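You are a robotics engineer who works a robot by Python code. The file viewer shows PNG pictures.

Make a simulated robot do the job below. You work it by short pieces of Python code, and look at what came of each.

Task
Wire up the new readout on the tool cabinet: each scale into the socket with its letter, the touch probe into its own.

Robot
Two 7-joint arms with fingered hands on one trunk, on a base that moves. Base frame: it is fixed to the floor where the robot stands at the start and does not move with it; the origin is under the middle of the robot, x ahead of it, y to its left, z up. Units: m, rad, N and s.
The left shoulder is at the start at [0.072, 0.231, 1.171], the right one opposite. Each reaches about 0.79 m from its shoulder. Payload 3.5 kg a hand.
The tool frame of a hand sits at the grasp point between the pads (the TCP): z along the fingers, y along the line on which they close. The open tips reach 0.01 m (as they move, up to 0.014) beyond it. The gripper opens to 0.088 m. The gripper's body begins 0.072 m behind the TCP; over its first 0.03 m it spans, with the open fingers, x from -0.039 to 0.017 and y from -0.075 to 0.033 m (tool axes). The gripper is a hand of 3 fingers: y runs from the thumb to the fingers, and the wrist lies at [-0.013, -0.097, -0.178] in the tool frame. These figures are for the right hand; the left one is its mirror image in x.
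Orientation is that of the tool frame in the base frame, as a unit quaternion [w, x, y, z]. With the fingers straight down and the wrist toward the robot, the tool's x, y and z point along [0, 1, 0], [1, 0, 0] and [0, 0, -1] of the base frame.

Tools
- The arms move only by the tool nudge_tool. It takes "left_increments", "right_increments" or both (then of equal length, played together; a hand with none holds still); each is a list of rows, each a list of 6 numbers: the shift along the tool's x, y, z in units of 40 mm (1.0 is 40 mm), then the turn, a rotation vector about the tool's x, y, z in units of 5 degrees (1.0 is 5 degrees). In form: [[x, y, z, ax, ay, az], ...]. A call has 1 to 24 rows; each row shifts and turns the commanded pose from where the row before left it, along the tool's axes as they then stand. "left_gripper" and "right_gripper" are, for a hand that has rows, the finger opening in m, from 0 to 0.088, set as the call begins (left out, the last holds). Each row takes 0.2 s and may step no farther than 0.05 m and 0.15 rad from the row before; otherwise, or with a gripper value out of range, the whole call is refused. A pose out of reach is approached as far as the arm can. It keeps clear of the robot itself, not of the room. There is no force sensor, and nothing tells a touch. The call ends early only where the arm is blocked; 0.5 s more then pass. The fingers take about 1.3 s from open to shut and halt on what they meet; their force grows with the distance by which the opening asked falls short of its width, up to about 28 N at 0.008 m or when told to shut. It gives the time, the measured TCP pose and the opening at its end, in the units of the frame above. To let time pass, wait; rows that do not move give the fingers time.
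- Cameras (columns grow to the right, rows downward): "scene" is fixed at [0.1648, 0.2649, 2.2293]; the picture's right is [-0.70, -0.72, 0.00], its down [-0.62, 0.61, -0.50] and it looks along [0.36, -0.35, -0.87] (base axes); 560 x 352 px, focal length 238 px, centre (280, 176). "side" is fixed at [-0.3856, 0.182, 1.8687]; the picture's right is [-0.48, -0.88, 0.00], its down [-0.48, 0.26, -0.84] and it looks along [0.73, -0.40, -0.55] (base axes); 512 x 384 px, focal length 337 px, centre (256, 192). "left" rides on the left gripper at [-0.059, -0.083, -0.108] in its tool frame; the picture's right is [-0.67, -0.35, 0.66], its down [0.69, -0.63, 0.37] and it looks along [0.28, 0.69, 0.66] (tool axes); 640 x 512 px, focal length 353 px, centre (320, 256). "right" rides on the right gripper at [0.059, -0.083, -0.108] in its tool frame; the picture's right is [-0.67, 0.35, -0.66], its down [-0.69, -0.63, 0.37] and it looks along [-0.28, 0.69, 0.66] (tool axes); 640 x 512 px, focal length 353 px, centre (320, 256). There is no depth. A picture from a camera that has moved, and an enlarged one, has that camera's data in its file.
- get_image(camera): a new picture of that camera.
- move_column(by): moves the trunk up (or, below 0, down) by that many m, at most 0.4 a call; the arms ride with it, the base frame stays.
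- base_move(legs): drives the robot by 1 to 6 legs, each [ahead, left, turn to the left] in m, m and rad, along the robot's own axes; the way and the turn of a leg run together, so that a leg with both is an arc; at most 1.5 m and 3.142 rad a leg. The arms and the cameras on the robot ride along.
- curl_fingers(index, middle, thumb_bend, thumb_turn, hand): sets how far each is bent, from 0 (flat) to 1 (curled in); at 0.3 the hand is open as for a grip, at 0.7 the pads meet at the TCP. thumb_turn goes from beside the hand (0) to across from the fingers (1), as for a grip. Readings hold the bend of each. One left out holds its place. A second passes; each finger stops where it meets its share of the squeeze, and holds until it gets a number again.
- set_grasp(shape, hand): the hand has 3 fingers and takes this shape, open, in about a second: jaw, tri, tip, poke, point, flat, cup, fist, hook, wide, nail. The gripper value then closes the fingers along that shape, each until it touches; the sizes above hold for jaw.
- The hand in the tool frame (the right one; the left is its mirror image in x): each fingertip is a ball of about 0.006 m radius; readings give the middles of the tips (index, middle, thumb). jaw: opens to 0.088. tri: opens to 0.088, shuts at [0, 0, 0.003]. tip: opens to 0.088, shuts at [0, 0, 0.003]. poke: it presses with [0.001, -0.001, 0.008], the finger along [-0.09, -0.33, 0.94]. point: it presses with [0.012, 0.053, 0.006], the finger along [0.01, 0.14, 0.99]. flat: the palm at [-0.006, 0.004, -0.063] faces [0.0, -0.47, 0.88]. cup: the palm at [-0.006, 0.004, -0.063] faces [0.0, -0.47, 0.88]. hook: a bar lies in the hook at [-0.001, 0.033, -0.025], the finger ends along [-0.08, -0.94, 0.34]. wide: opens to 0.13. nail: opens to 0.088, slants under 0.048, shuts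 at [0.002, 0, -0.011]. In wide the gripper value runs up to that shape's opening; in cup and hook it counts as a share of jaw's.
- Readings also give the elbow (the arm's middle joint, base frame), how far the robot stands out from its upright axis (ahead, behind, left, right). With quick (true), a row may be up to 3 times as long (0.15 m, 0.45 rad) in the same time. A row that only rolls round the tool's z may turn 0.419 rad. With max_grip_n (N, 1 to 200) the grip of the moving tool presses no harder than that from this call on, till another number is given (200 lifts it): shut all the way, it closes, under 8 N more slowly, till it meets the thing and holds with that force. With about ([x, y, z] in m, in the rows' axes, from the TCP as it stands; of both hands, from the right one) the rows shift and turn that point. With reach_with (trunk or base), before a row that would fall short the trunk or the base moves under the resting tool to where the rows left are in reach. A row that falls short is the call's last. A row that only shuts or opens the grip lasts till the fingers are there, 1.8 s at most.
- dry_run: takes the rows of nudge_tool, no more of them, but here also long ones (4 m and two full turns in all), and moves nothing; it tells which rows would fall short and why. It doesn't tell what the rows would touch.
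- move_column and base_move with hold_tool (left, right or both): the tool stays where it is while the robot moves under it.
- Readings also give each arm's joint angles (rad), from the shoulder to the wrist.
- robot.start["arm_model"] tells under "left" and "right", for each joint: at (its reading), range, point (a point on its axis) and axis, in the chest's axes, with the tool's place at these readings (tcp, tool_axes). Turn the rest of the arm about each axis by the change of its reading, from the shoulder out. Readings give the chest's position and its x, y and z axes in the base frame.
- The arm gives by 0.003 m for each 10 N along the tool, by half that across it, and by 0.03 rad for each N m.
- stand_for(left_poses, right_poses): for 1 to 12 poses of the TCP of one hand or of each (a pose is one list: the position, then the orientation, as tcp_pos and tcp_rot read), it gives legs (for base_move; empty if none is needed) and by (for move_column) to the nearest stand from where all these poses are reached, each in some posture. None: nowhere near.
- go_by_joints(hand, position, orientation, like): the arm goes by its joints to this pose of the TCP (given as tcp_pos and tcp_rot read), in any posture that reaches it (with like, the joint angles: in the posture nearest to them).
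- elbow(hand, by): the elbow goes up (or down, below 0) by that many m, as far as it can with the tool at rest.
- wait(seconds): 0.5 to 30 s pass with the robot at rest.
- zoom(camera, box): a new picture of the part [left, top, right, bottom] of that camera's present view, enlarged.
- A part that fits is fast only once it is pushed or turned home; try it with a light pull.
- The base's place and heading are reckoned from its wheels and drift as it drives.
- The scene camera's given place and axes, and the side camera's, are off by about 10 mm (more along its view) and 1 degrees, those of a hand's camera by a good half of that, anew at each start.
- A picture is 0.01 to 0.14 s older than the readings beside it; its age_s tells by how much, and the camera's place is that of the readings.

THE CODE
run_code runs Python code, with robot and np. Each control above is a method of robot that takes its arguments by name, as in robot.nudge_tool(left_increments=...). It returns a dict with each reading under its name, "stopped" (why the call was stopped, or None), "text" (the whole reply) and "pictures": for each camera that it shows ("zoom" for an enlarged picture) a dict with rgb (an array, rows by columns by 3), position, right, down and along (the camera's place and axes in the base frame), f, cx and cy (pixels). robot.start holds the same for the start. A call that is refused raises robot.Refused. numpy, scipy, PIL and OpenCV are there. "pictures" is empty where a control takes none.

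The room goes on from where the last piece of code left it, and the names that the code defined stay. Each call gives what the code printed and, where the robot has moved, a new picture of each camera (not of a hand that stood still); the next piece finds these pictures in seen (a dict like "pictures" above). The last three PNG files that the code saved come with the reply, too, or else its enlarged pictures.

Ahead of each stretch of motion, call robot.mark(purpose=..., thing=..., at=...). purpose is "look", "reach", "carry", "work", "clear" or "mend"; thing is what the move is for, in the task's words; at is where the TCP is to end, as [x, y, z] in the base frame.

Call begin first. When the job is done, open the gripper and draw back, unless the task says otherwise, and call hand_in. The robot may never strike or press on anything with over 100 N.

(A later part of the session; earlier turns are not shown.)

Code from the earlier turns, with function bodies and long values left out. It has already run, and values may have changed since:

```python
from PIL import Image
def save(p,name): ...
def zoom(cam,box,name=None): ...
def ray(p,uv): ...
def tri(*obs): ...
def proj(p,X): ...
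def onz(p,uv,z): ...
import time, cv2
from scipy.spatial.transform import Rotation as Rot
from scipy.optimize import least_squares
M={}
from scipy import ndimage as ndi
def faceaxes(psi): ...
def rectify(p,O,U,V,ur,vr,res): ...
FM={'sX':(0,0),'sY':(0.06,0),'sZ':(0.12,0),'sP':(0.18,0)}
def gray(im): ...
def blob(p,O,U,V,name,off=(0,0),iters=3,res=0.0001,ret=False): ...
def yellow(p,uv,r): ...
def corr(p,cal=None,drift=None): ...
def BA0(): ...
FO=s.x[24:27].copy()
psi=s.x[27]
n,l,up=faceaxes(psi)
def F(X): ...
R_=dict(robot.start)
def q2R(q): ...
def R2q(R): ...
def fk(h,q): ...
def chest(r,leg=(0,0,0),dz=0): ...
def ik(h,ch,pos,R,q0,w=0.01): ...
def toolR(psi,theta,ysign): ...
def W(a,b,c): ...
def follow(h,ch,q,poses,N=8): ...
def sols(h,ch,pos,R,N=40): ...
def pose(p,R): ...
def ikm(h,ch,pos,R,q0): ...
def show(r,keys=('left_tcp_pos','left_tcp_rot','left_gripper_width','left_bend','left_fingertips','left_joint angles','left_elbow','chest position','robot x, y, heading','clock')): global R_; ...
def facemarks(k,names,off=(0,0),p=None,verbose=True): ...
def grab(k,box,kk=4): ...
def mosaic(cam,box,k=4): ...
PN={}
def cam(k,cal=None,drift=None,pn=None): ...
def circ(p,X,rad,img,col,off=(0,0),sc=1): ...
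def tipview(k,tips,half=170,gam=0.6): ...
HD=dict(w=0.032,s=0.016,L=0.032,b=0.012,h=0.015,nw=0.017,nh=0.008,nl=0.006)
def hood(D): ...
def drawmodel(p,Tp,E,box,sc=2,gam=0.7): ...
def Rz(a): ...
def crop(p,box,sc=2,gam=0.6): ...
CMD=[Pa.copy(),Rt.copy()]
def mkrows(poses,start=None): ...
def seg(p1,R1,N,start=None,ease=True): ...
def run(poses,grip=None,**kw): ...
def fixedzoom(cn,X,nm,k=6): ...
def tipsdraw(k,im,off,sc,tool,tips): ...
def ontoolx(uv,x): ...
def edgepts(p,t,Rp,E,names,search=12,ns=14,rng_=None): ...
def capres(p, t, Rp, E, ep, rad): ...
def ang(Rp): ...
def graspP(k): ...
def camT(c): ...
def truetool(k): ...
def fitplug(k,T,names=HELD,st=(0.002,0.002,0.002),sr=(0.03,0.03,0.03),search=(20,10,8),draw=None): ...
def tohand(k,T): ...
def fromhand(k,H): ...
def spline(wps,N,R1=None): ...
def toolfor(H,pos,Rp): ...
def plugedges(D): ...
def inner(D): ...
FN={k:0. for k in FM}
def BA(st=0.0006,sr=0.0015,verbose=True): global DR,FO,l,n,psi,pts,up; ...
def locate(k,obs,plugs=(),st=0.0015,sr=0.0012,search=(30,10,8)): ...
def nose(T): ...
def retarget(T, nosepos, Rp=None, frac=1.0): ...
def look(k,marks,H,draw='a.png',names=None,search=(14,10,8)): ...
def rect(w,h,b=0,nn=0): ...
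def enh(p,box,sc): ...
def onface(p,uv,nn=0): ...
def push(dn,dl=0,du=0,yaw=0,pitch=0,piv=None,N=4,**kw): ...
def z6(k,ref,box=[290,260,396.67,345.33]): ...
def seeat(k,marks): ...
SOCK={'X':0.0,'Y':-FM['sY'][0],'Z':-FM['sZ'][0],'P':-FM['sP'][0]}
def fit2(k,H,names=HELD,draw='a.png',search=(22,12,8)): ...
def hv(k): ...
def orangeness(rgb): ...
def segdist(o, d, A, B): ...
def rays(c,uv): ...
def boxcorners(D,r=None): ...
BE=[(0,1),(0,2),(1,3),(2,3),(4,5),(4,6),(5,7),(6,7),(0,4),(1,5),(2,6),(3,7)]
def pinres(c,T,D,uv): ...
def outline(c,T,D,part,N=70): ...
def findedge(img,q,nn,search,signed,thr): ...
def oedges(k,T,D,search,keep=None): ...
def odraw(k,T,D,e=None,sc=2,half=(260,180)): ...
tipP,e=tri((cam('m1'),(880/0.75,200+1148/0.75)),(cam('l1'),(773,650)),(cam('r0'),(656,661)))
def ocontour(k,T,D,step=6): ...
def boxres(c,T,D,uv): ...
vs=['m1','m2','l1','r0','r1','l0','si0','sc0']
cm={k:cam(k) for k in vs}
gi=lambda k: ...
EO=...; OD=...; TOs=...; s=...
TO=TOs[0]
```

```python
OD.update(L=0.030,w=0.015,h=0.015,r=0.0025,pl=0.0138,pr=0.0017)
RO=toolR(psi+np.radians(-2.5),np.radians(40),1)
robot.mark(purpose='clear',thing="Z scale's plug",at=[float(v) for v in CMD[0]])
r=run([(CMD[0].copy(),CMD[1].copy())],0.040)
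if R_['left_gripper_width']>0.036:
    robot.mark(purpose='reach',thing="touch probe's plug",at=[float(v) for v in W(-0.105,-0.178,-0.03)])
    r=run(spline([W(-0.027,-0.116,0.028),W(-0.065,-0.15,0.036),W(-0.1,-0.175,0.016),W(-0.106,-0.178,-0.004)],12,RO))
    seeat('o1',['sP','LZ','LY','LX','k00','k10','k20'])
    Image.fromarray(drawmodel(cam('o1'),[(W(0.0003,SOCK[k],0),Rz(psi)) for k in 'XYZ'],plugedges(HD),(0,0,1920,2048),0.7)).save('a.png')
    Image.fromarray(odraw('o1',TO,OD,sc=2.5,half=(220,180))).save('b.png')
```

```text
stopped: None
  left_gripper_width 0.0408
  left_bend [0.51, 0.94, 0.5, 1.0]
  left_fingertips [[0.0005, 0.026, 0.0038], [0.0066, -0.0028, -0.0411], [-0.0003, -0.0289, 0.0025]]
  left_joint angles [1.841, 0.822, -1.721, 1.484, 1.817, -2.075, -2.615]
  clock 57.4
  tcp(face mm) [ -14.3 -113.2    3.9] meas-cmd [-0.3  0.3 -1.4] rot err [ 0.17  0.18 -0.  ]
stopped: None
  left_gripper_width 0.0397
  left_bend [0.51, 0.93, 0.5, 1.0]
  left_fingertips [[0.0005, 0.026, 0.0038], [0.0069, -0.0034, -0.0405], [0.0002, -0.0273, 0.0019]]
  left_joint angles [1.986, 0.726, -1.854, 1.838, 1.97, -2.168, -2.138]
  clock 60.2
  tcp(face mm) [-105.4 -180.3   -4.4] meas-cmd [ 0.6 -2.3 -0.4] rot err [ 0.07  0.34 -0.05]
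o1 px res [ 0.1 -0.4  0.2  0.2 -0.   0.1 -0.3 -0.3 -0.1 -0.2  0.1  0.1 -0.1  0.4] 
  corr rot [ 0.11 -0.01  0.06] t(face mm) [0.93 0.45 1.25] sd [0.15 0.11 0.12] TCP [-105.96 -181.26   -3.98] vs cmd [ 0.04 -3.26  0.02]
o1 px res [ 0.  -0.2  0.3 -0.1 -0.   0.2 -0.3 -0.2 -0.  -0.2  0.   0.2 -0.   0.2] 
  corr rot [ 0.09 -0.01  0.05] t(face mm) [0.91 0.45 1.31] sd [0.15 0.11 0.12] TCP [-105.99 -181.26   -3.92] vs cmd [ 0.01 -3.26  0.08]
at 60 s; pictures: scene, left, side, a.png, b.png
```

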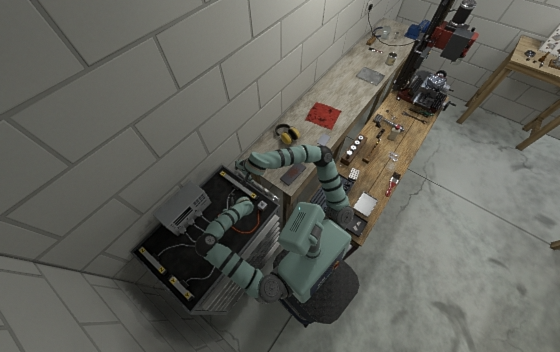

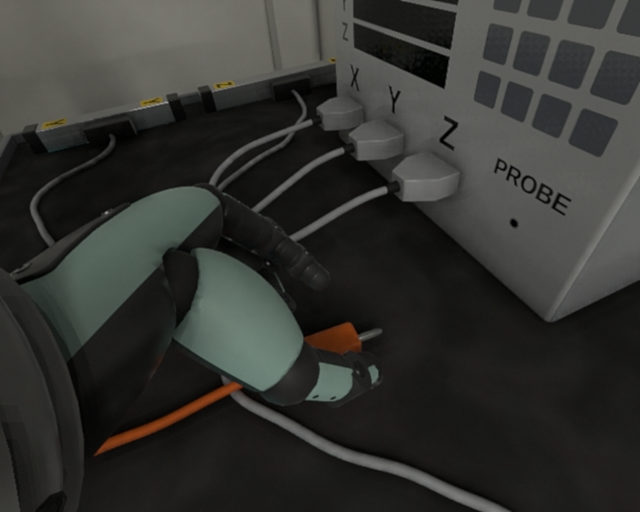

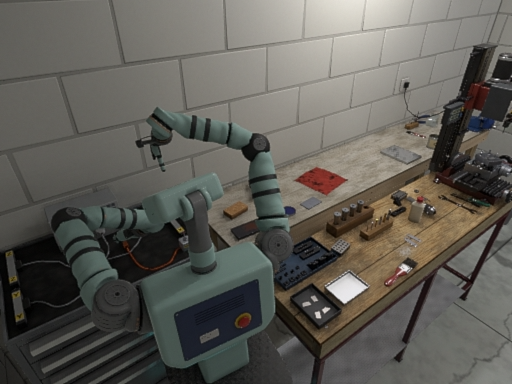

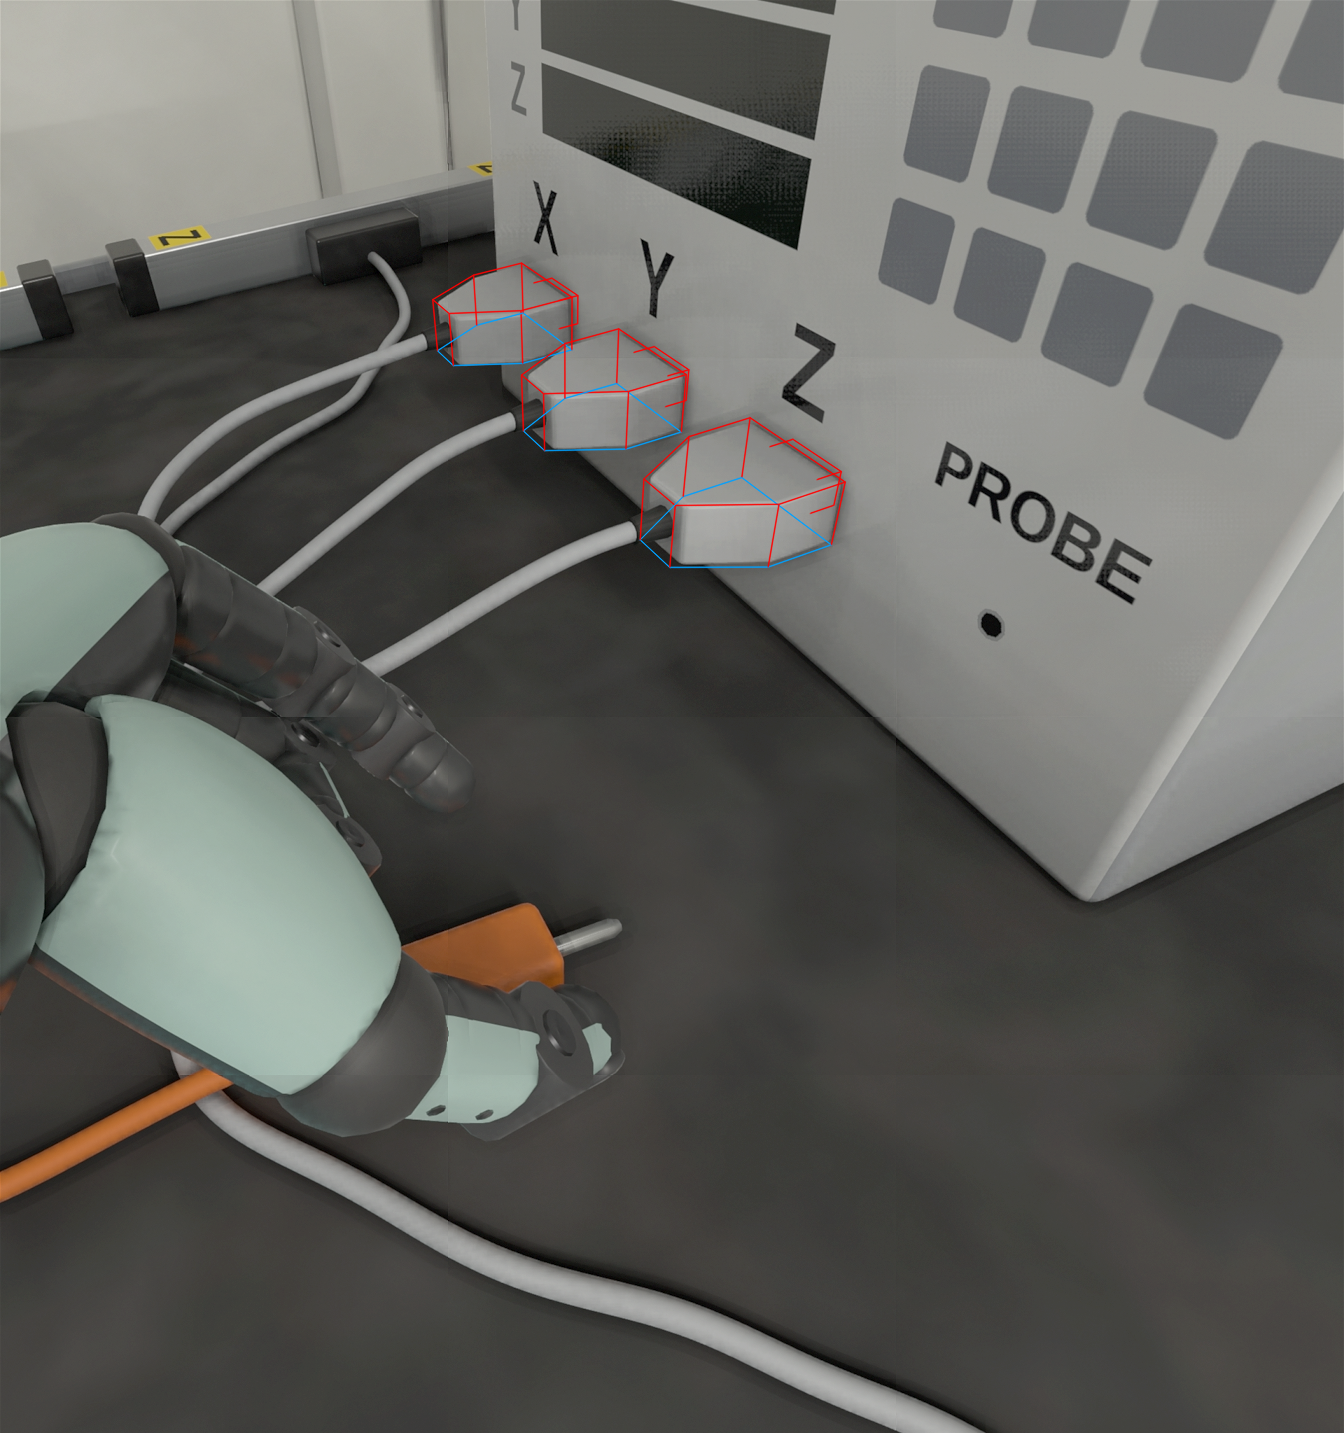

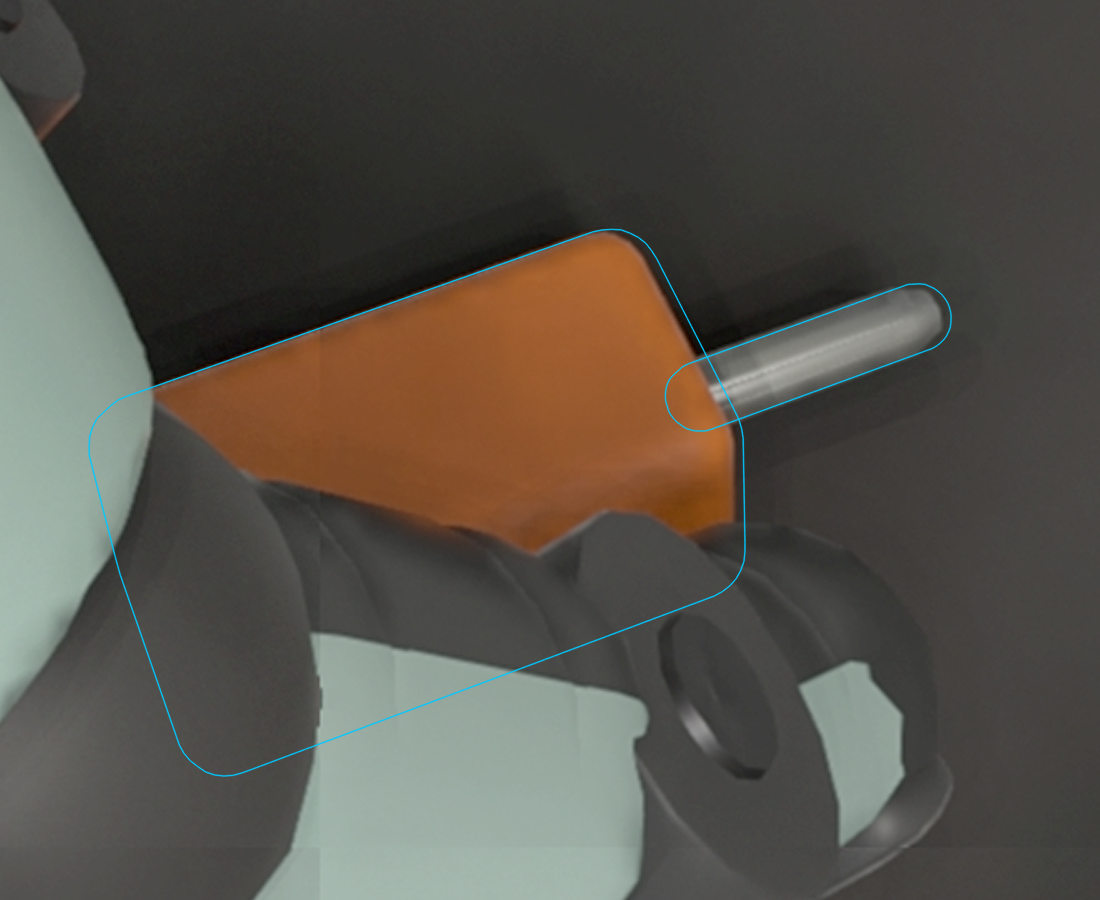

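```python
def ofit(k,T,st=(0.002,0.002,0.002),sr=(0.03,0.06,0.08),search=(16,10,6),xmin=-0.02,zlow=-0.001,draw=None,pinmax=1.0):
    c=cam(k);p=M[k]
    if 'o' not in p: p['o']=cv2.GaussianBlur(orangeness(p['rgb']),(0,0),1.0)
    if 'g' not in p: p['g']=cv2.GaussianBlur(gray(p['rgb']),(0,0),1.0)
    x=np.zeros(6);f=lambda x:(T[0]+T[1]@x[3:],T[1]@Rot.from_rotvec(x[:3]).as_matrix())
    for sz in search:
        Tc=f(x);q,nn=outline(c,Tc,OD,'box',110);o,d=rays(c,q)
        # place along the body where each outline ray grazes it
        ts=np.linspace(0.1,0.24,700);X=((o+ts[None,:,None]*d[:,None])-Tc[0])@Tc[1];lo,hi=boxcorners(OD).min(0),boxcorners(OD).max(0)
        G=X[np.arange(len(q)),np.linalg.norm(X-np.clip(X,lo,hi),axis=2).argmin(1)]
        ok=(G[:,0]>xmin)&(G[:,2]>zlow)&((G[:,1]>0)|(G[:,0]>-0.003))
        eb,_=findedge(p['o'],q[ok],nn[ok],sz,True,1.0)
        q,nn=outline(c,Tc,OD,'pin',70);u0,u1=proj(c,np.array([Tc[0],Tc[0]+Tc[1][:,0]*OD['pl']]));s_=(q-u0)@(u1-u0)/((u1-u0)@(u1-u0))
        ok=(boxres(c,Tc,OD,q)>0.0008)&(s_<pinmax+0.1)
        ep,_=findedge(p['g'],q[ok],nn[ok],min(sz,10),False,0.6)
        res=lambda x:np.r_[boxres(c,f(x),OD,eb)/0.0002,pinres(c,f(x),OD,ep)/0.0003 if len(ep) else [],x[:3]/sr,x[3:]/st]
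        s=least_squares(res,x,x_scale=0.001,loss='soft_l1');x=s.x
    T2=f(x);sd=np.sqrt(np.diag(np.linalg.inv(s.jac.T@s.jac)))
    print(k,'plug',(F(T2[0])*1000).round(2),'ang',ang(T2[1]),'change',(x[3:]*1000).round(2),np.degrees(x[:3]).round(2),'sd',(sd[3:]*1000).round(2),np.degrees(sd[:3]).round(2),'TIP',((F(T2[0]+T2[1][:,0]*OD['pl'])-[0,SOCK['P'],0])*1000).round(2))
    if draw: Image.fromarray(odraw(k,T2,OD,(eb,ep),sc=2.2,half=(270,200))).save(draw)
    return T2
TO=ofit('o1',TO,st=(0.002,0.002,0.0001),sr=(0.003,0.01,0.08))
tg=F(TO[0]-TO[1][:,0]*0.0128)+[0,-0.0008,0.0048];print(tg*1000)
RO=toolR(psi+np.radians(ang(TO[1])[2]),np.radians(40),1)
r=run(seg(W(*(tg-[0.0004,-0.0028,0.0007])),RO,5),0.028)
seeat('o2',['sP','LZ','LY','LX','k00','k10'])
print('rel',(F(truetool('o2')[0])-tg)*1000)
TO=ofit('o2',TO,st=(0.002,0.002,0.0001),sr=(0.003,0.01,0.08),draw='a.png')
```

```text
o1 plug [ -92.51 -179.17  -34.63] ang [-0.04 -0.72 -3.23] change [-0.62  0.17 -0.01] [ 0.02 -0.12  0.86] sd [0.07 0.08 0.1 ] [0.17 0.48 0.36] TIP [-78.73  -5.75 -34.46]
[-105.2838 -179.2459  -29.9926]
stopped: None
  left_gripper_width 0.0288
  left_bend [0.57, 0.93, 0.55, 1.0]
  left_fingertips [[0.0007, 0.0201, 0.0039], [0.0069, -0.0034, -0.0405], [-0.0013, -0.0213, 0.0019]]
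  left_joint angles [1.932, 0.71, -1.866, 1.834, 1.906, -2.145, -2.126]
  clock 61.5
  tcp(face mm) [-106.4 -177.7  -30.1] meas-cmd [-0.7 -1.3  0.6] rot err [0.02 0.34 0.18]
o2 px res [  0.3  -0.2   0.2   0.1   0.2   0.   -0.1  -0.6 -45.5 233.4   0.7  -0.8] 
  corr rot [ 0.03 -0.05  0.04] t(face mm) [ 1.16 -0.3  -0.14] sd [0.16 0.12 0.14] TCP [-105.93 -178.73  -29.8 ] vs cmd [-0.24 -2.29  0.89]
o2 px res [  0.2  -0.2   0.2   0.3   0.2  -0.1  -0.2  -0.5 -35.  233.5   0.7  -0.9] 
  corr rot [ 0.03 -0.05  0.03] t(face mm) [ 1.13 -0.32 -0.13] sd [0.16 0.12 0.15] TCP [-105.95 -178.75  -29.79] vs cmd [-0.27 -2.3   0.91]
rel [-0.6654  0.5002  0.2071]
o2 plug [ -92.37 -179.27  -34.65] ang [-0.03 -0.85 -2.86] change [ 0.14 -0.09 -0.02] [ 0.01 -0.13  0.37] sd [0.07 0.09 0.1 ] [0.17 0.46 0.39] TIP [-78.59  -5.75 -34.45]
at 62 s; pictures: scene, left, side, a.png
```

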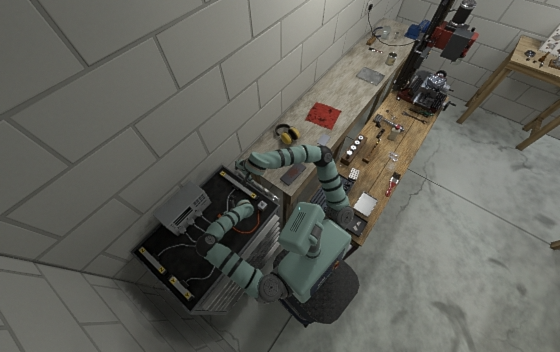

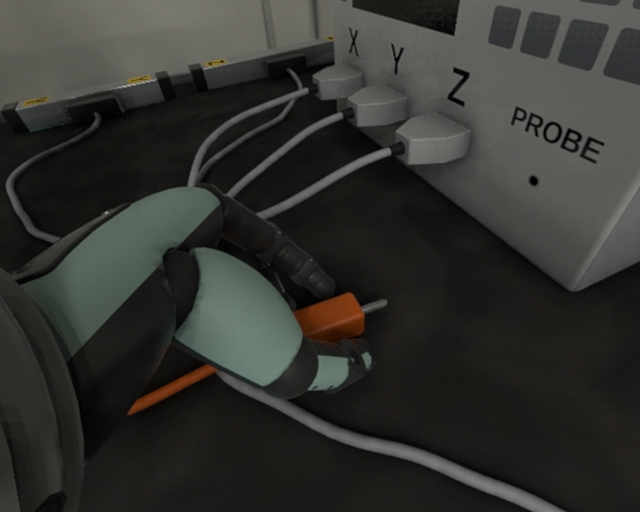

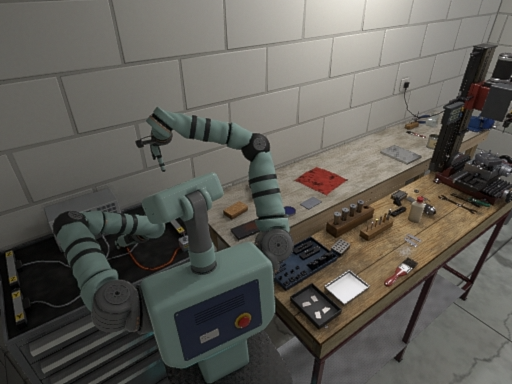

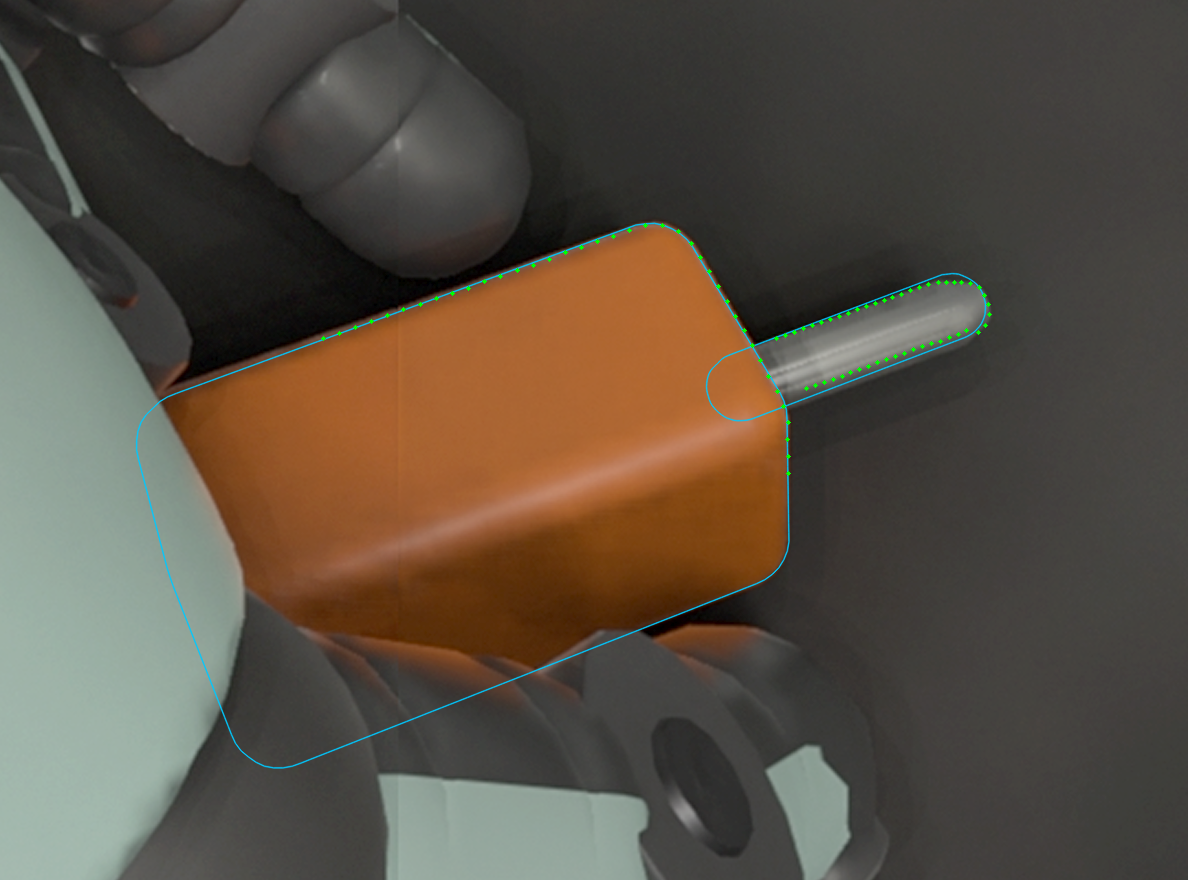

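```python
r=run([(CMD[0].copy(),CMD[1].copy())]*3,0.0,max_grip_n=20)
seeat('o3',['sP','LZ','LY','LX','k10'])
T3=ofit('o3',TO,st=(0.002,0.002,0.0002),sr=(0.02,0.02,0.1),search=(22,12,6),draw='a.png');HO=tohand('o3',T3);print(HO[0])
```

```text
stopped: None
  left_gripper_width 0.0081
  left_bend [0.68, 0.95, 0.63, 1.0]
  left_fingertips [[-0.0003, 0.0076, 0.0031], [0.0065, -0.0036, -0.043], [-0.0015, -0.014, 0.0016]]
  left_joint angles [1.93, 0.712, -1.864, 1.834, 1.904, -2.143, -2.128]
  clock 62.8
  tcp(face mm) [-106.4 -178.   -30.3] meas-cmd [-0.7 -1.6  0.4] rot err [0.01 0.45 0.18]
o3 px res [  5.5   0.1   1.4  -2.5  -0.2  -1.   -0.7   0.  -47.9 260.8] 
  corr rot [ 0.41 -0.28  0.2 ] t(face mm) [ 2.86  1.27 -2.1 ] sd [0.48 0.51 0.57] TCP [-104.15 -177.46  -31.91] vs cmd [ 1.53 -1.02 -1.22]
o3 px res [  5.2   0.1   1.4  -2.5  -0.2  -1.1  -0.7   0.1 -53.2 265.4] 
  corr rot [ 0.4  -0.28  0.19] t(face mm) [ 2.81  1.21 -2.05] sd [0.48 0.51 0.57] TCP [-104.2  -177.52  -31.86] vs cmd [ 1.49 -1.08 -1.16]
o3 plug [ -91.4  -181.25  -34.72] ang [ 0.4  -0.66 -3.07] change [ 1.07 -1.93 -0.08] [ 0.43  0.19 -0.21] sd [0.11 0.17 0.22] [1.16 0.6  0.46] TIP [-77.62  -7.79 -34.56]
[-0.0081 -0.0031  0.0105]
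at 63 s; pictures: scene, left, side, a.png
```

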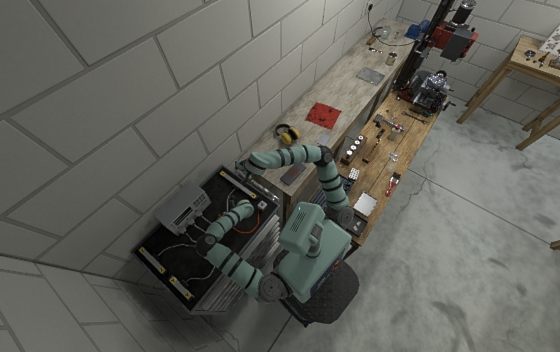

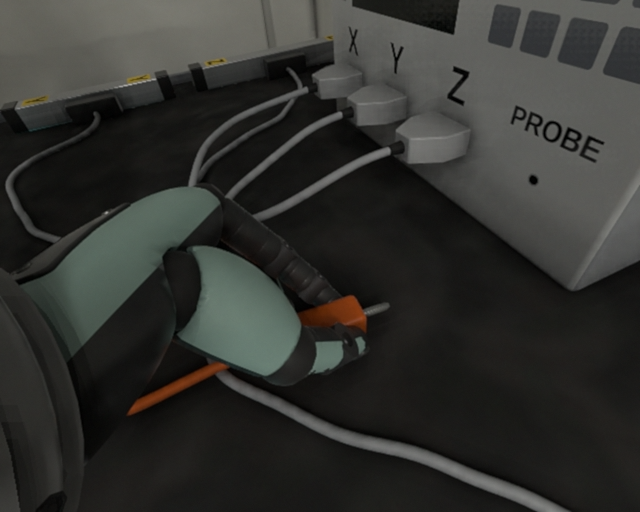

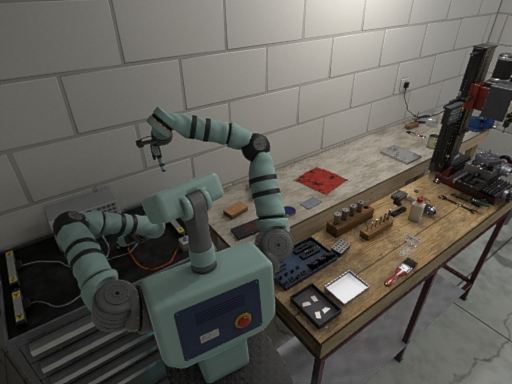

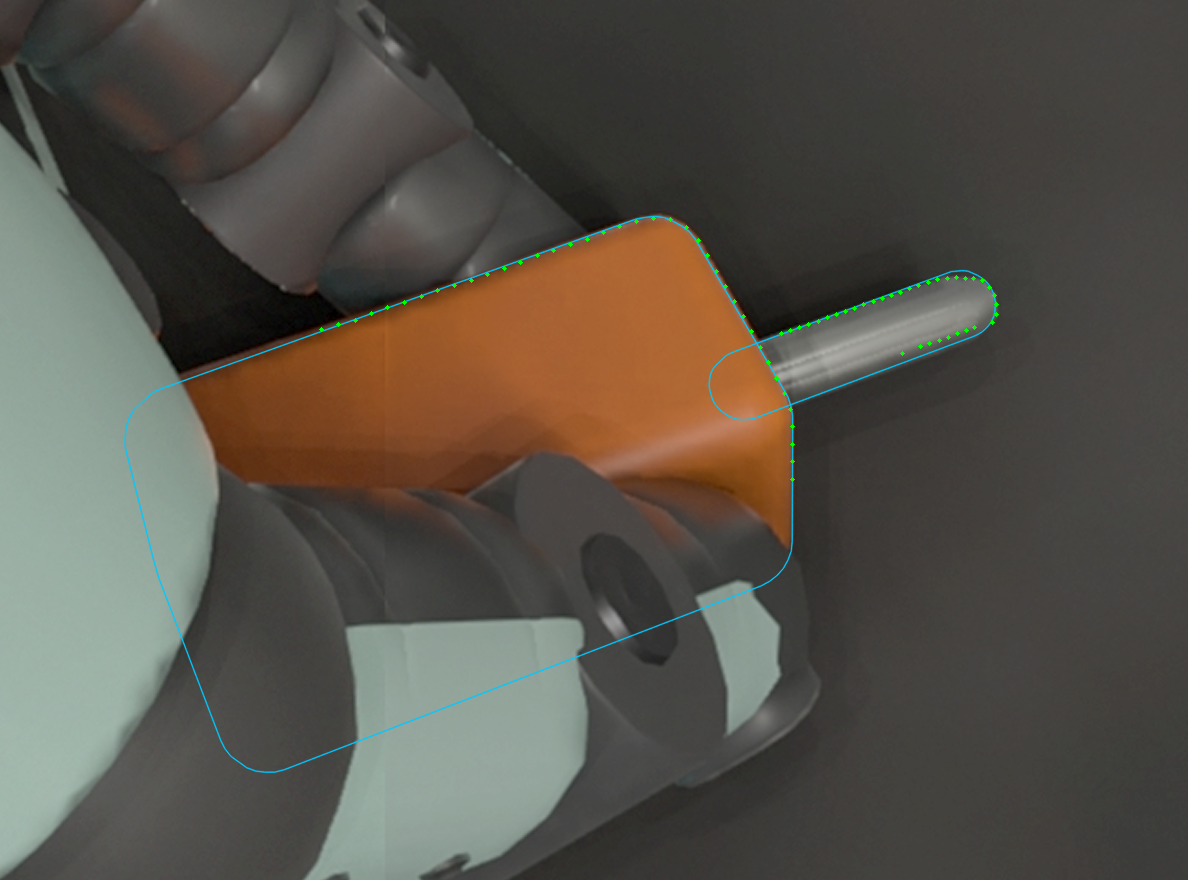

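```python
AREA={'sP':16,'LX':107,'LY':85,'LZ':104,'x':54,'y':42,'z':52}
def marks2(k,names,p):
    out=[]
    for nm in names:
        try: r=blob(p,FO+n*FN[nm],-l,up,nm)
        except Exception: r=None
        if r is None: continue
        a0=AREA.get(nm,197 if nm[0]=='k' else 166)
        if abs(r[2]/a0-1)<(0.25 if nm=='sP' else 0.13) and np.linalg.norm(r[1]-FM[nm])<0.005: out.append((k,nm,proj(p,FO+n*FN[nm]-l*r[1][0]+up*r[1][1]),0.4))
    return out
def reloc(k,names):
    PN.pop(k,None);o=marks2(k,names,corr(M[k]));print([x[1] for x in o]);locate(k,o);o=marks2(k,names,cam(k));print([x[1] for x in o]);locate(k,o)
ALL=['sP','LZ','LY','LX','k00','k10','k20','k30','k01','k11','k21','k31','k02','k12','k22']
reloc('o3',ALL)
T3=ofit('o3',(T3[0]-n*0.001,T3[1]),st=(0.003,0.003,0.0002),sr=(0.02,0.02,0.1),search=(22,12,6));HO=tohand('o3',T3);print(HO[0])
Rplug=Rz(psi)@Rot.from_rotvec([0,np.radians(1.5),0]).as_matrix()
Pt,Rg=toolfor(HO,W(-0.0225,SOCK['P']+0.002,0),Rplug);print(F(Pt)*1000)
robot.mark(purpose='carry',thing="touch probe's plug to the PROBE socket",at=[float(v) for v in Pt+n*0.0225])
r=run(spline([W(-0.098,-0.176,-0.017),W(-0.068,-0.172,0.001),Pt],9,Rg))
grab('o4',[160,0,640,512]);reloc('o4',ALL)
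T4=ofit('o4',fromhand('o4',HO),st=(0.002,0.002,0.001),sr=(0.03,0.08,0.1),search=(30,14,6),draw='a.png')
```

```text
['sP', 'LZ', 'LY', 'LX', 'k20']
o3 px res [-0.1 -0.2  0.   1.1  0.2  0.2 -0.1 -0.5  0.  -0.2] 
  corr rot [0.01 0.01 0.  ] t(face mm) [ 0.96 -0.34 -0.01] sd [0.14 0.1  0.11] TCP [-106.04 -179.07  -29.81] vs cmd [-0.36 -2.62  0.88]
['sP', 'LZ', 'LY', 'LX', 'k20']
o3 px res [-0.1 -0.2 -0.1  0.7  0.2  0.3 -0.1 -0.5  0.1 -0.1] 
  corr rot [0.02 0.01 0.01] t(face mm) [ 0.98 -0.34 -0.02] sd [0.14 0.1  0.11] TCP [-106.03 -179.07  -29.82] vs cmd [-0.34 -2.62  0.87]
o3 plug [ -92.44 -181.34  -34.79] ang [ 0.74 -0.68 -3.55] change [-0.03 -0.1  -0.07] [ 0.33 -0.01 -0.48] sd [0.11 0.16 0.22] [1.12 0.64 0.48] TIP [-78.66  -8.   -34.63]
[-0.0074 -0.0015  0.0126]
[ -36.0113 -170.7094    5.4619]
stopped: None
  left_gripper_width 0.0091
  left_bend [0.67, 1.0, 0.63, 1.0]
  left_fingertips [[-0.0005, 0.008, 0.004], [0.0069, -0.0016, -0.049], [-0.0015, -0.014, 0.0016]]
  left_joint angles [1.897, 0.703, -1.754, 1.511, 1.89, -2.121, -2.436]
  clock 65.0
  tcp(face mm) [ -36.2 -172.1    5.3] meas-cmd [-0.2 -1.4 -0.1] rot err [ 0.   -0.02 -0.19]
['sP', 'LZ', 'LY', 'LX', 'k00', 'k10', 'k20', 'k30', 'k01', 'k11', 'k21', 'k31', 'k02', 'k12', 'k22']
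o4 px res [ 0.   0.6  0.4  0.   0.3  0.1 -0.3 -1.5 -0.   0.   0.1 -0.3 -0.1 -0.2  0.  -0.3 -0.   0.8  0.3  1.3  0.   0.4 -0.3 -0.6 -0.  -0.2 -0.2 -0.5  0.1  0.1] 
  corr rot [ 0.07 -0.03 -0.1 ] t(face mm) [0.67 0.93 0.35] sd [0.04 0.06 0.04] TCP [ -35.4  -173.28    4.89] vs cmd [ 0.61 -2.57 -0.57]
['sP', 'LZ', 'LY', 'LX', 'k00', 'k10', 'k20', 'k30', 'k01', 'k11', 'k21', 'k31', 'k02', 'k12', 'k22']
o4 px res [ 0.   0.6  0.4 -0.   0.3  0.3 -0.2 -1.3 -0.   0.1  0.1 -0.3 -0.1 -0.3  0.  -0.2 -0.1  0.7  0.3  1.1 -0.   0.4 -0.3 -0.5 -0.  -0.2 -0.2 -1.   0.1  0.4] 
  corr rot [ 0.07 -0.03 -0.1 ] t(face mm) [0.66 0.92 0.36] sd [0.04 0.06 0.04] TCP [ -35.41 -173.29    4.9 ] vs cmd [ 0.6  -2.58 -0.57]
o4 plug [ -22.07 -174.86   -0.19] ang [-0.4  -1.2  -0.88] change [-0.18 -0.01  0.38] [-0.3  -2.72 -0.63] sd [0.29 0.55 0.8 ] [1.58 0.75 0.59] TIP [-8.28 -0.87  0.1 ]
at 65 s; pictures: scene, left, side, a.png
```

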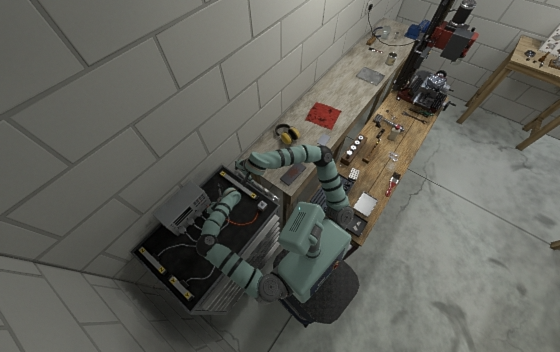

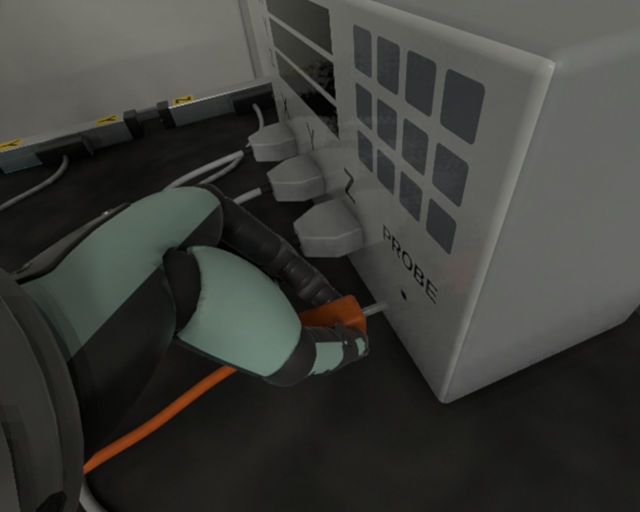

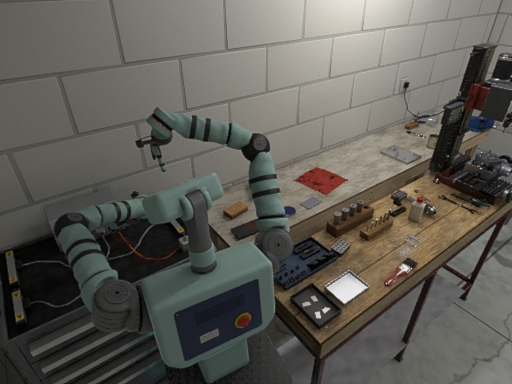

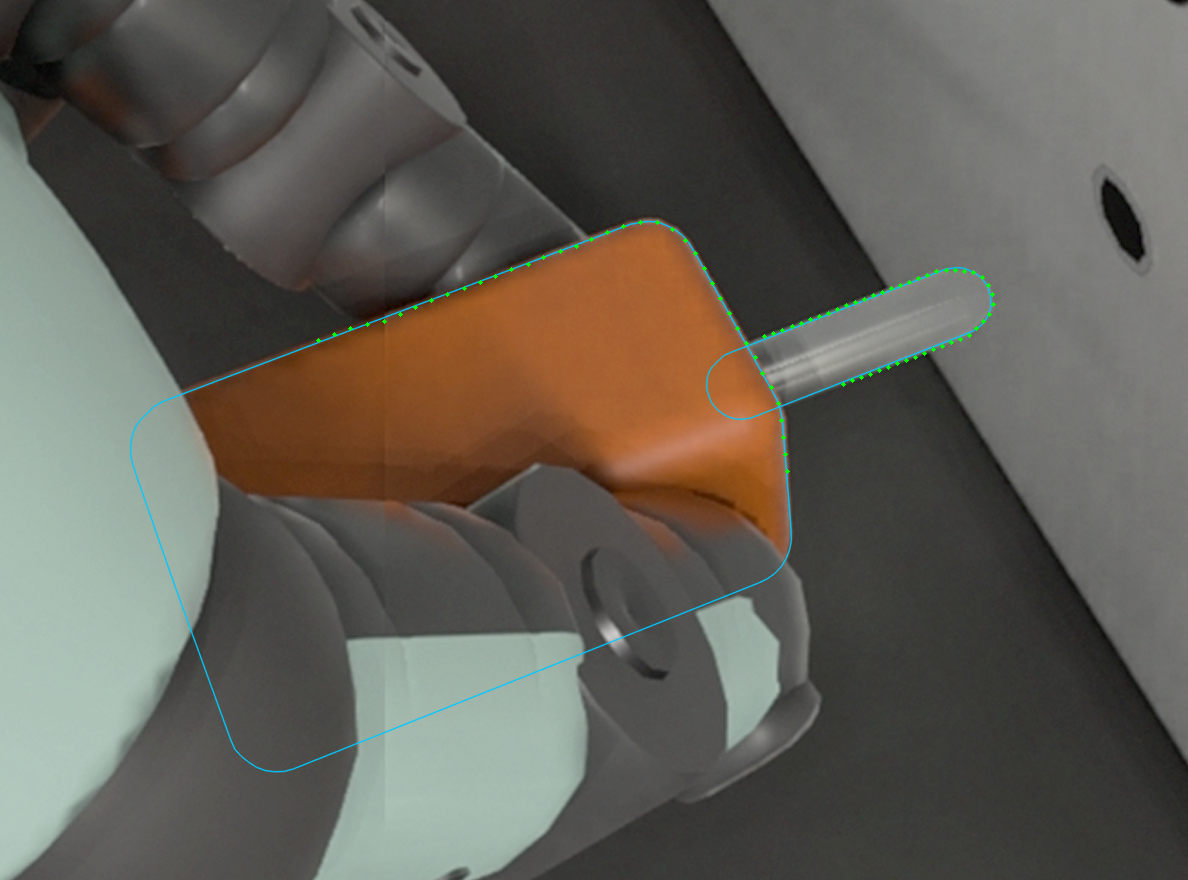

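```python
import inspect
print(T4)
print(F(CMD[0])*1000)
print(R_.keys() if hasattr(R_,'keys') else R_)
```

```text
(array([0.8252, 0.1755, 0.999 ]), array([[ 0.9934, -0.1123, -0.0217],
       [ 0.1125,  0.9936,  0.0045],
       [ 0.021 , -0.0069,  0.9998]]))
[ -36.0113 -170.7094    5.4619]
dict_keys(['stopped', 'text', 'clock', 'left_tcp_pos', 'left_tcp_rot', 'left_gripper_width', 'left_shape', 'left_bend', 'left_fingertips', 'left_joint angles', 'left_elbow', 'right_tcp_pos', 'right_tcp_rot', 'right_gripper_width', 'right_shape', 'right_bend', 'right_fingertips', 'right_joint angles', 'right_elbow', "left joints allow a turn about the tool's z of", 'trunk travel left (down, up)', 'robot x, y, heading', 'stands out', 'chest position', 'chest axes', 'pictures'])
at 65 s; pictures: none, as the robot has not moved
```

```python
HO=tohand('o4',T4)
tip=T4[0]+T4[1][:,0]*OD['pl']
robot.mark(purpose='carry',thing='touch probe plug',at=(CMD[0]+n*0.0068+l*0.0009).tolist())
push(0.0068,0.00085,-0.0001,yaw=0.8,pitch=1.1,piv=tip,N=4)
grab('o5',[160,0,640,512]);reloc('o5',ALL)
T5=ofit('o5',fromhand('o5',HO),st=(0.001,0.001,0.001),sr=(0.02,0.02,0.02),search=(10,6,5),draw='a.png')
z6('o5z','o5');Image.fromarray(enh(M['o5z'],(0,0,640,512),1.5)).save('b.png') if isinstance(enh(M['o5z'],(0,0,640,512),1.5),np.ndarray) else enh(M['o5z'],(0,0,640,512),1.5).save('b.png')
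```

```text
stopped: None
  left_gripper_width 0.0098
  left_bend [0.67, 1.0, 0.63, 1.0]
  left_fingertips [[-0.0009, 0.0071, 0.0034], [0.0069, -0.0016, -0.049], [-0.0015, -0.014, 0.0016]]
  left_joint angles [1.89, 0.686, -1.747, 1.454, 1.906, -2.126, -2.466]
  clock 66.2
  tcp(face mm) [ -29.7 -171.6    5.4] meas-cmd [-0.6 -1.4 -0.5] rot err [ 0.11 -0.17 -0.01]
['sP', 'LX', 'k00', 'k10', 'k20', 'k30', 'k01', 'k11', 'k21', 'k31', 'k02', 'k12', 'k22']
o5 px res [ 0.   0.1 -0.3 -1.7  0.1  1.3  0.3  0.5 -0.1  0.1 -0.2 -0.7  0.2  0.9  0.3  1.   0.1  0.3 -0.4 -1.2 -0.1 -0.9  0.1 -0.8 -0.1  0.4] 
  corr rot [ 0.1   0.04 -0.02] t(face mm) [0.73 0.7  0.47] sd [0.04 0.07 0.04] TCP [ -28.87 -172.78    4.83] vs cmd [ 0.29 -2.53 -1.07]
['sP', 'LX', 'k00', 'k10', 'k20', 'k30', 'k01', 'k11', 'k21', 'k31', 'k02', 'k12', 'k22']
o5 px res [ 0.   0.2 -0.3 -1.8  0.1  1.2  0.2  0.5 -0.2  0.1 -0.1 -0.7  0.2  0.9  0.3  0.7  0.2  0.3 -0.4 -1.1 -0.1 -0.8  0.1 -0.5 -0.1  0.2] 
  corr rot [ 0.09  0.04 -0.01] t(face mm) [0.74 0.72 0.46] sd [0.04 0.07 0.04] TCP [ -28.87 -172.76    4.82] vs cmd [ 0.29 -2.52 -1.07]
o5 plug [ -15.69 -173.88   -0.62] ang [-0.2   0.63  0.86] change [-0.09  0.2  -0.12] [0.12 0.84 0.68] sd [0.2  0.47 0.68] [1.09 0.66 0.5 ] TIP [-1.89  0.53 -0.77]
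at 66 s; pictures: scene, left, side, a.png, b.png
```

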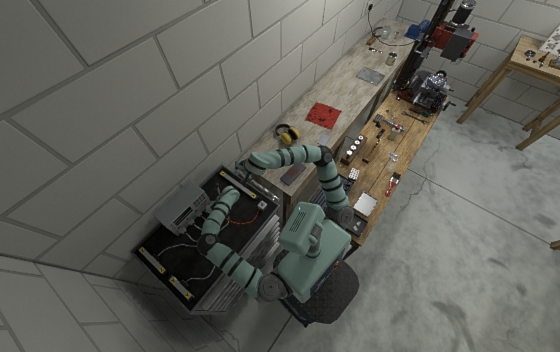

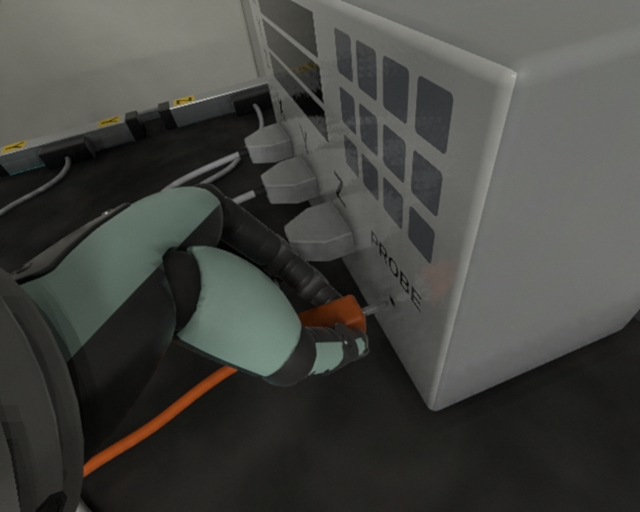

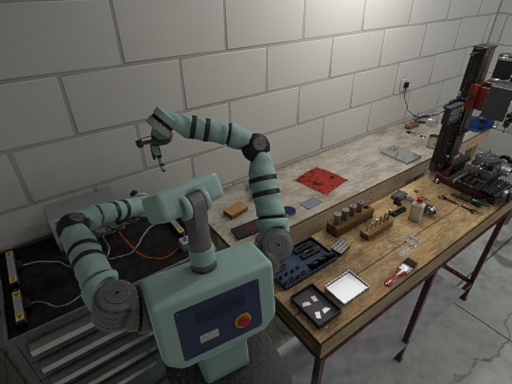

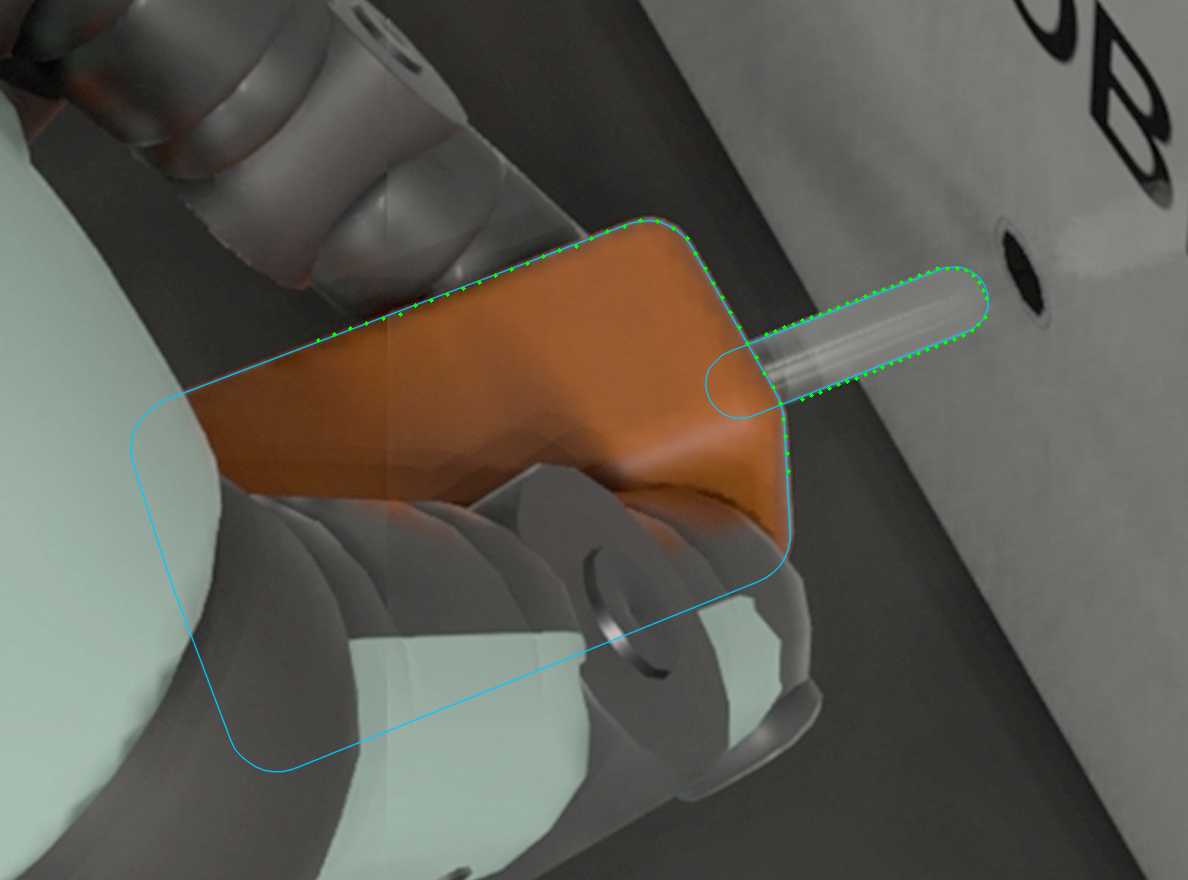

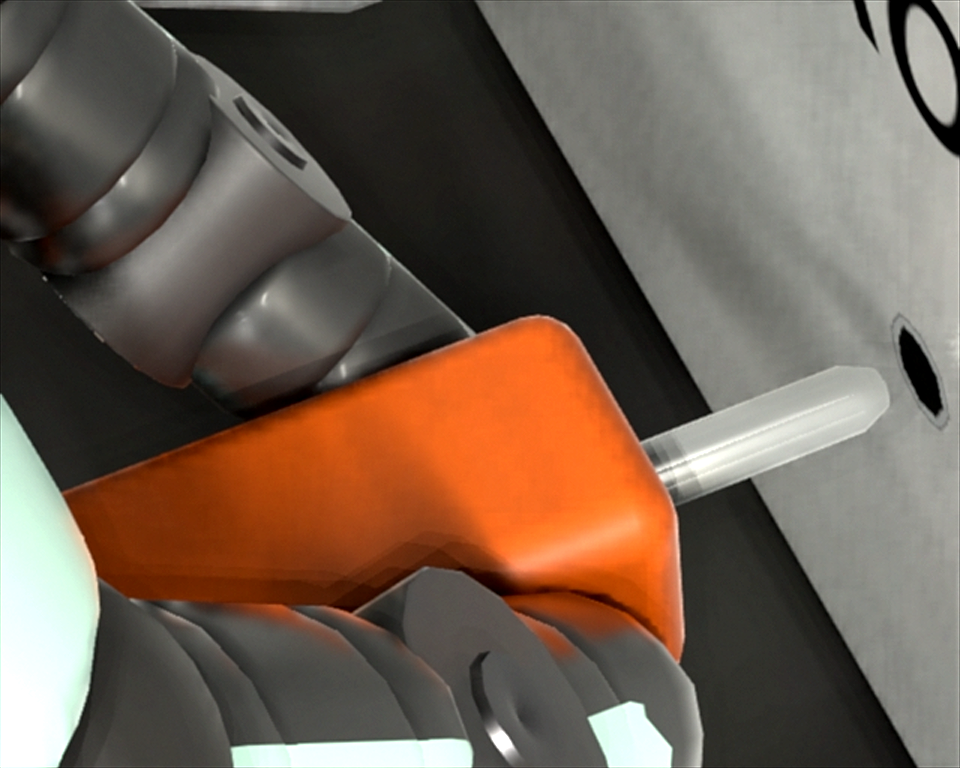

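```python
robot.mark(purpose='work',thing='touch probe plug',at=(CMD[0]+n*0.018).tolist())
p0=CMD[0].copy();Rr=CMD[1].copy()
poses=[(p0+n*0.0012-l*0.0002+up*0.0005,Rr)]+[(p0+n*d-l*0.0002+up*0.0006,Rr) for d in (0.0028,0.0044,0.006,0.0075)]
run(poses)
grab('o6',[160,0,640,512]);reloc('o6',ALL)
T6=ofit('o6',fromhand('o6',tohand('o5',T5)),st=(0.001,0.001,0.001),sr=(0.02,0.02,0.02),search=(14,8,5),draw='a.png',pinmax=0.4)
z6('o6z','o6');im=enh(M['o6z'],(0,0,640,512),1.5);(Image.fromarray(im) if isinstance(im,np.ndarray) else im).save('b.png')
```

```text
stopped: None
  left_gripper_width 0.0085
  left_bend [0.66, 1.0, 0.64, 1.0]
  left_fingertips [[-0.0018, 0.0091, 0.004], [0.0069, -0.0016, -0.049], [-0.0002, -0.0124, 0.0022]]
  left_joint angles [1.88, 0.677, -1.735, 1.417, 1.888, -2.117, -2.499]
  clock 67.8
  tcp(face mm) [ -22.4 -171.6    7.1] meas-cmd [-0.7 -1.1  0.6] rot err [ 0.11 -0.17 -0.01]
['k00', 'k10', 'k20', 'k30', 'k01', 'k11', 'k21', 'k31', 'k02', 'k12', 'k22']
o6 px res [-0.   1.3  0.3  1.  -0.2  0.1 -0.2 -0.6  0.1  0.5  0.1 -0.5  0.3  0.1 -0.1 -0.6 -0.6 -1.8  0.1 -0.2  0.2  0.9] 
  corr rot [-0.09  0.01  0.04] t(face mm) [-0.69 -0.12  0.27] sd [0.06 0.11 0.06] TCP [ -22.52 -172.34    6.02] vs cmd [-0.86 -1.89 -0.47]
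['LX', 'k00', 'k10', 'k20', 'k30', 'k01', 'k11', 'k21', 'k31', 'k02', 'k12', 'k22']
o6 px res [-0.3 -0.6  0.2  1.8  0.4  1.3 -0.   0.3 -0.2 -0.6  0.2  0.8  0.1 -0.3  0.2  0.1 -0.2 -1.1 -0.4 -1.2 -0.  -0.2  0.1  0.6] 
  corr rot [ 0.01 -0.    0.07] t(face mm) [-0.65 -0.    0.23] sd [0.05 0.09 0.05] TCP [ -22.48 -172.23    5.99] vs cmd [-0.82 -1.78 -0.5 ]
o6 plug [  -8.83 -173.02    0.59] ang [ 0.06  3.17 -4.87] change [0.48 0.32 0.05] [ 0.32  2.52 -5.73] sd [0.23 0.52 0.75] [1.16 1.19 0.84] TIP [ 4.9   0.01 -0.17]
at 68 s; pictures: scene, left, side, a.png, b.png
```

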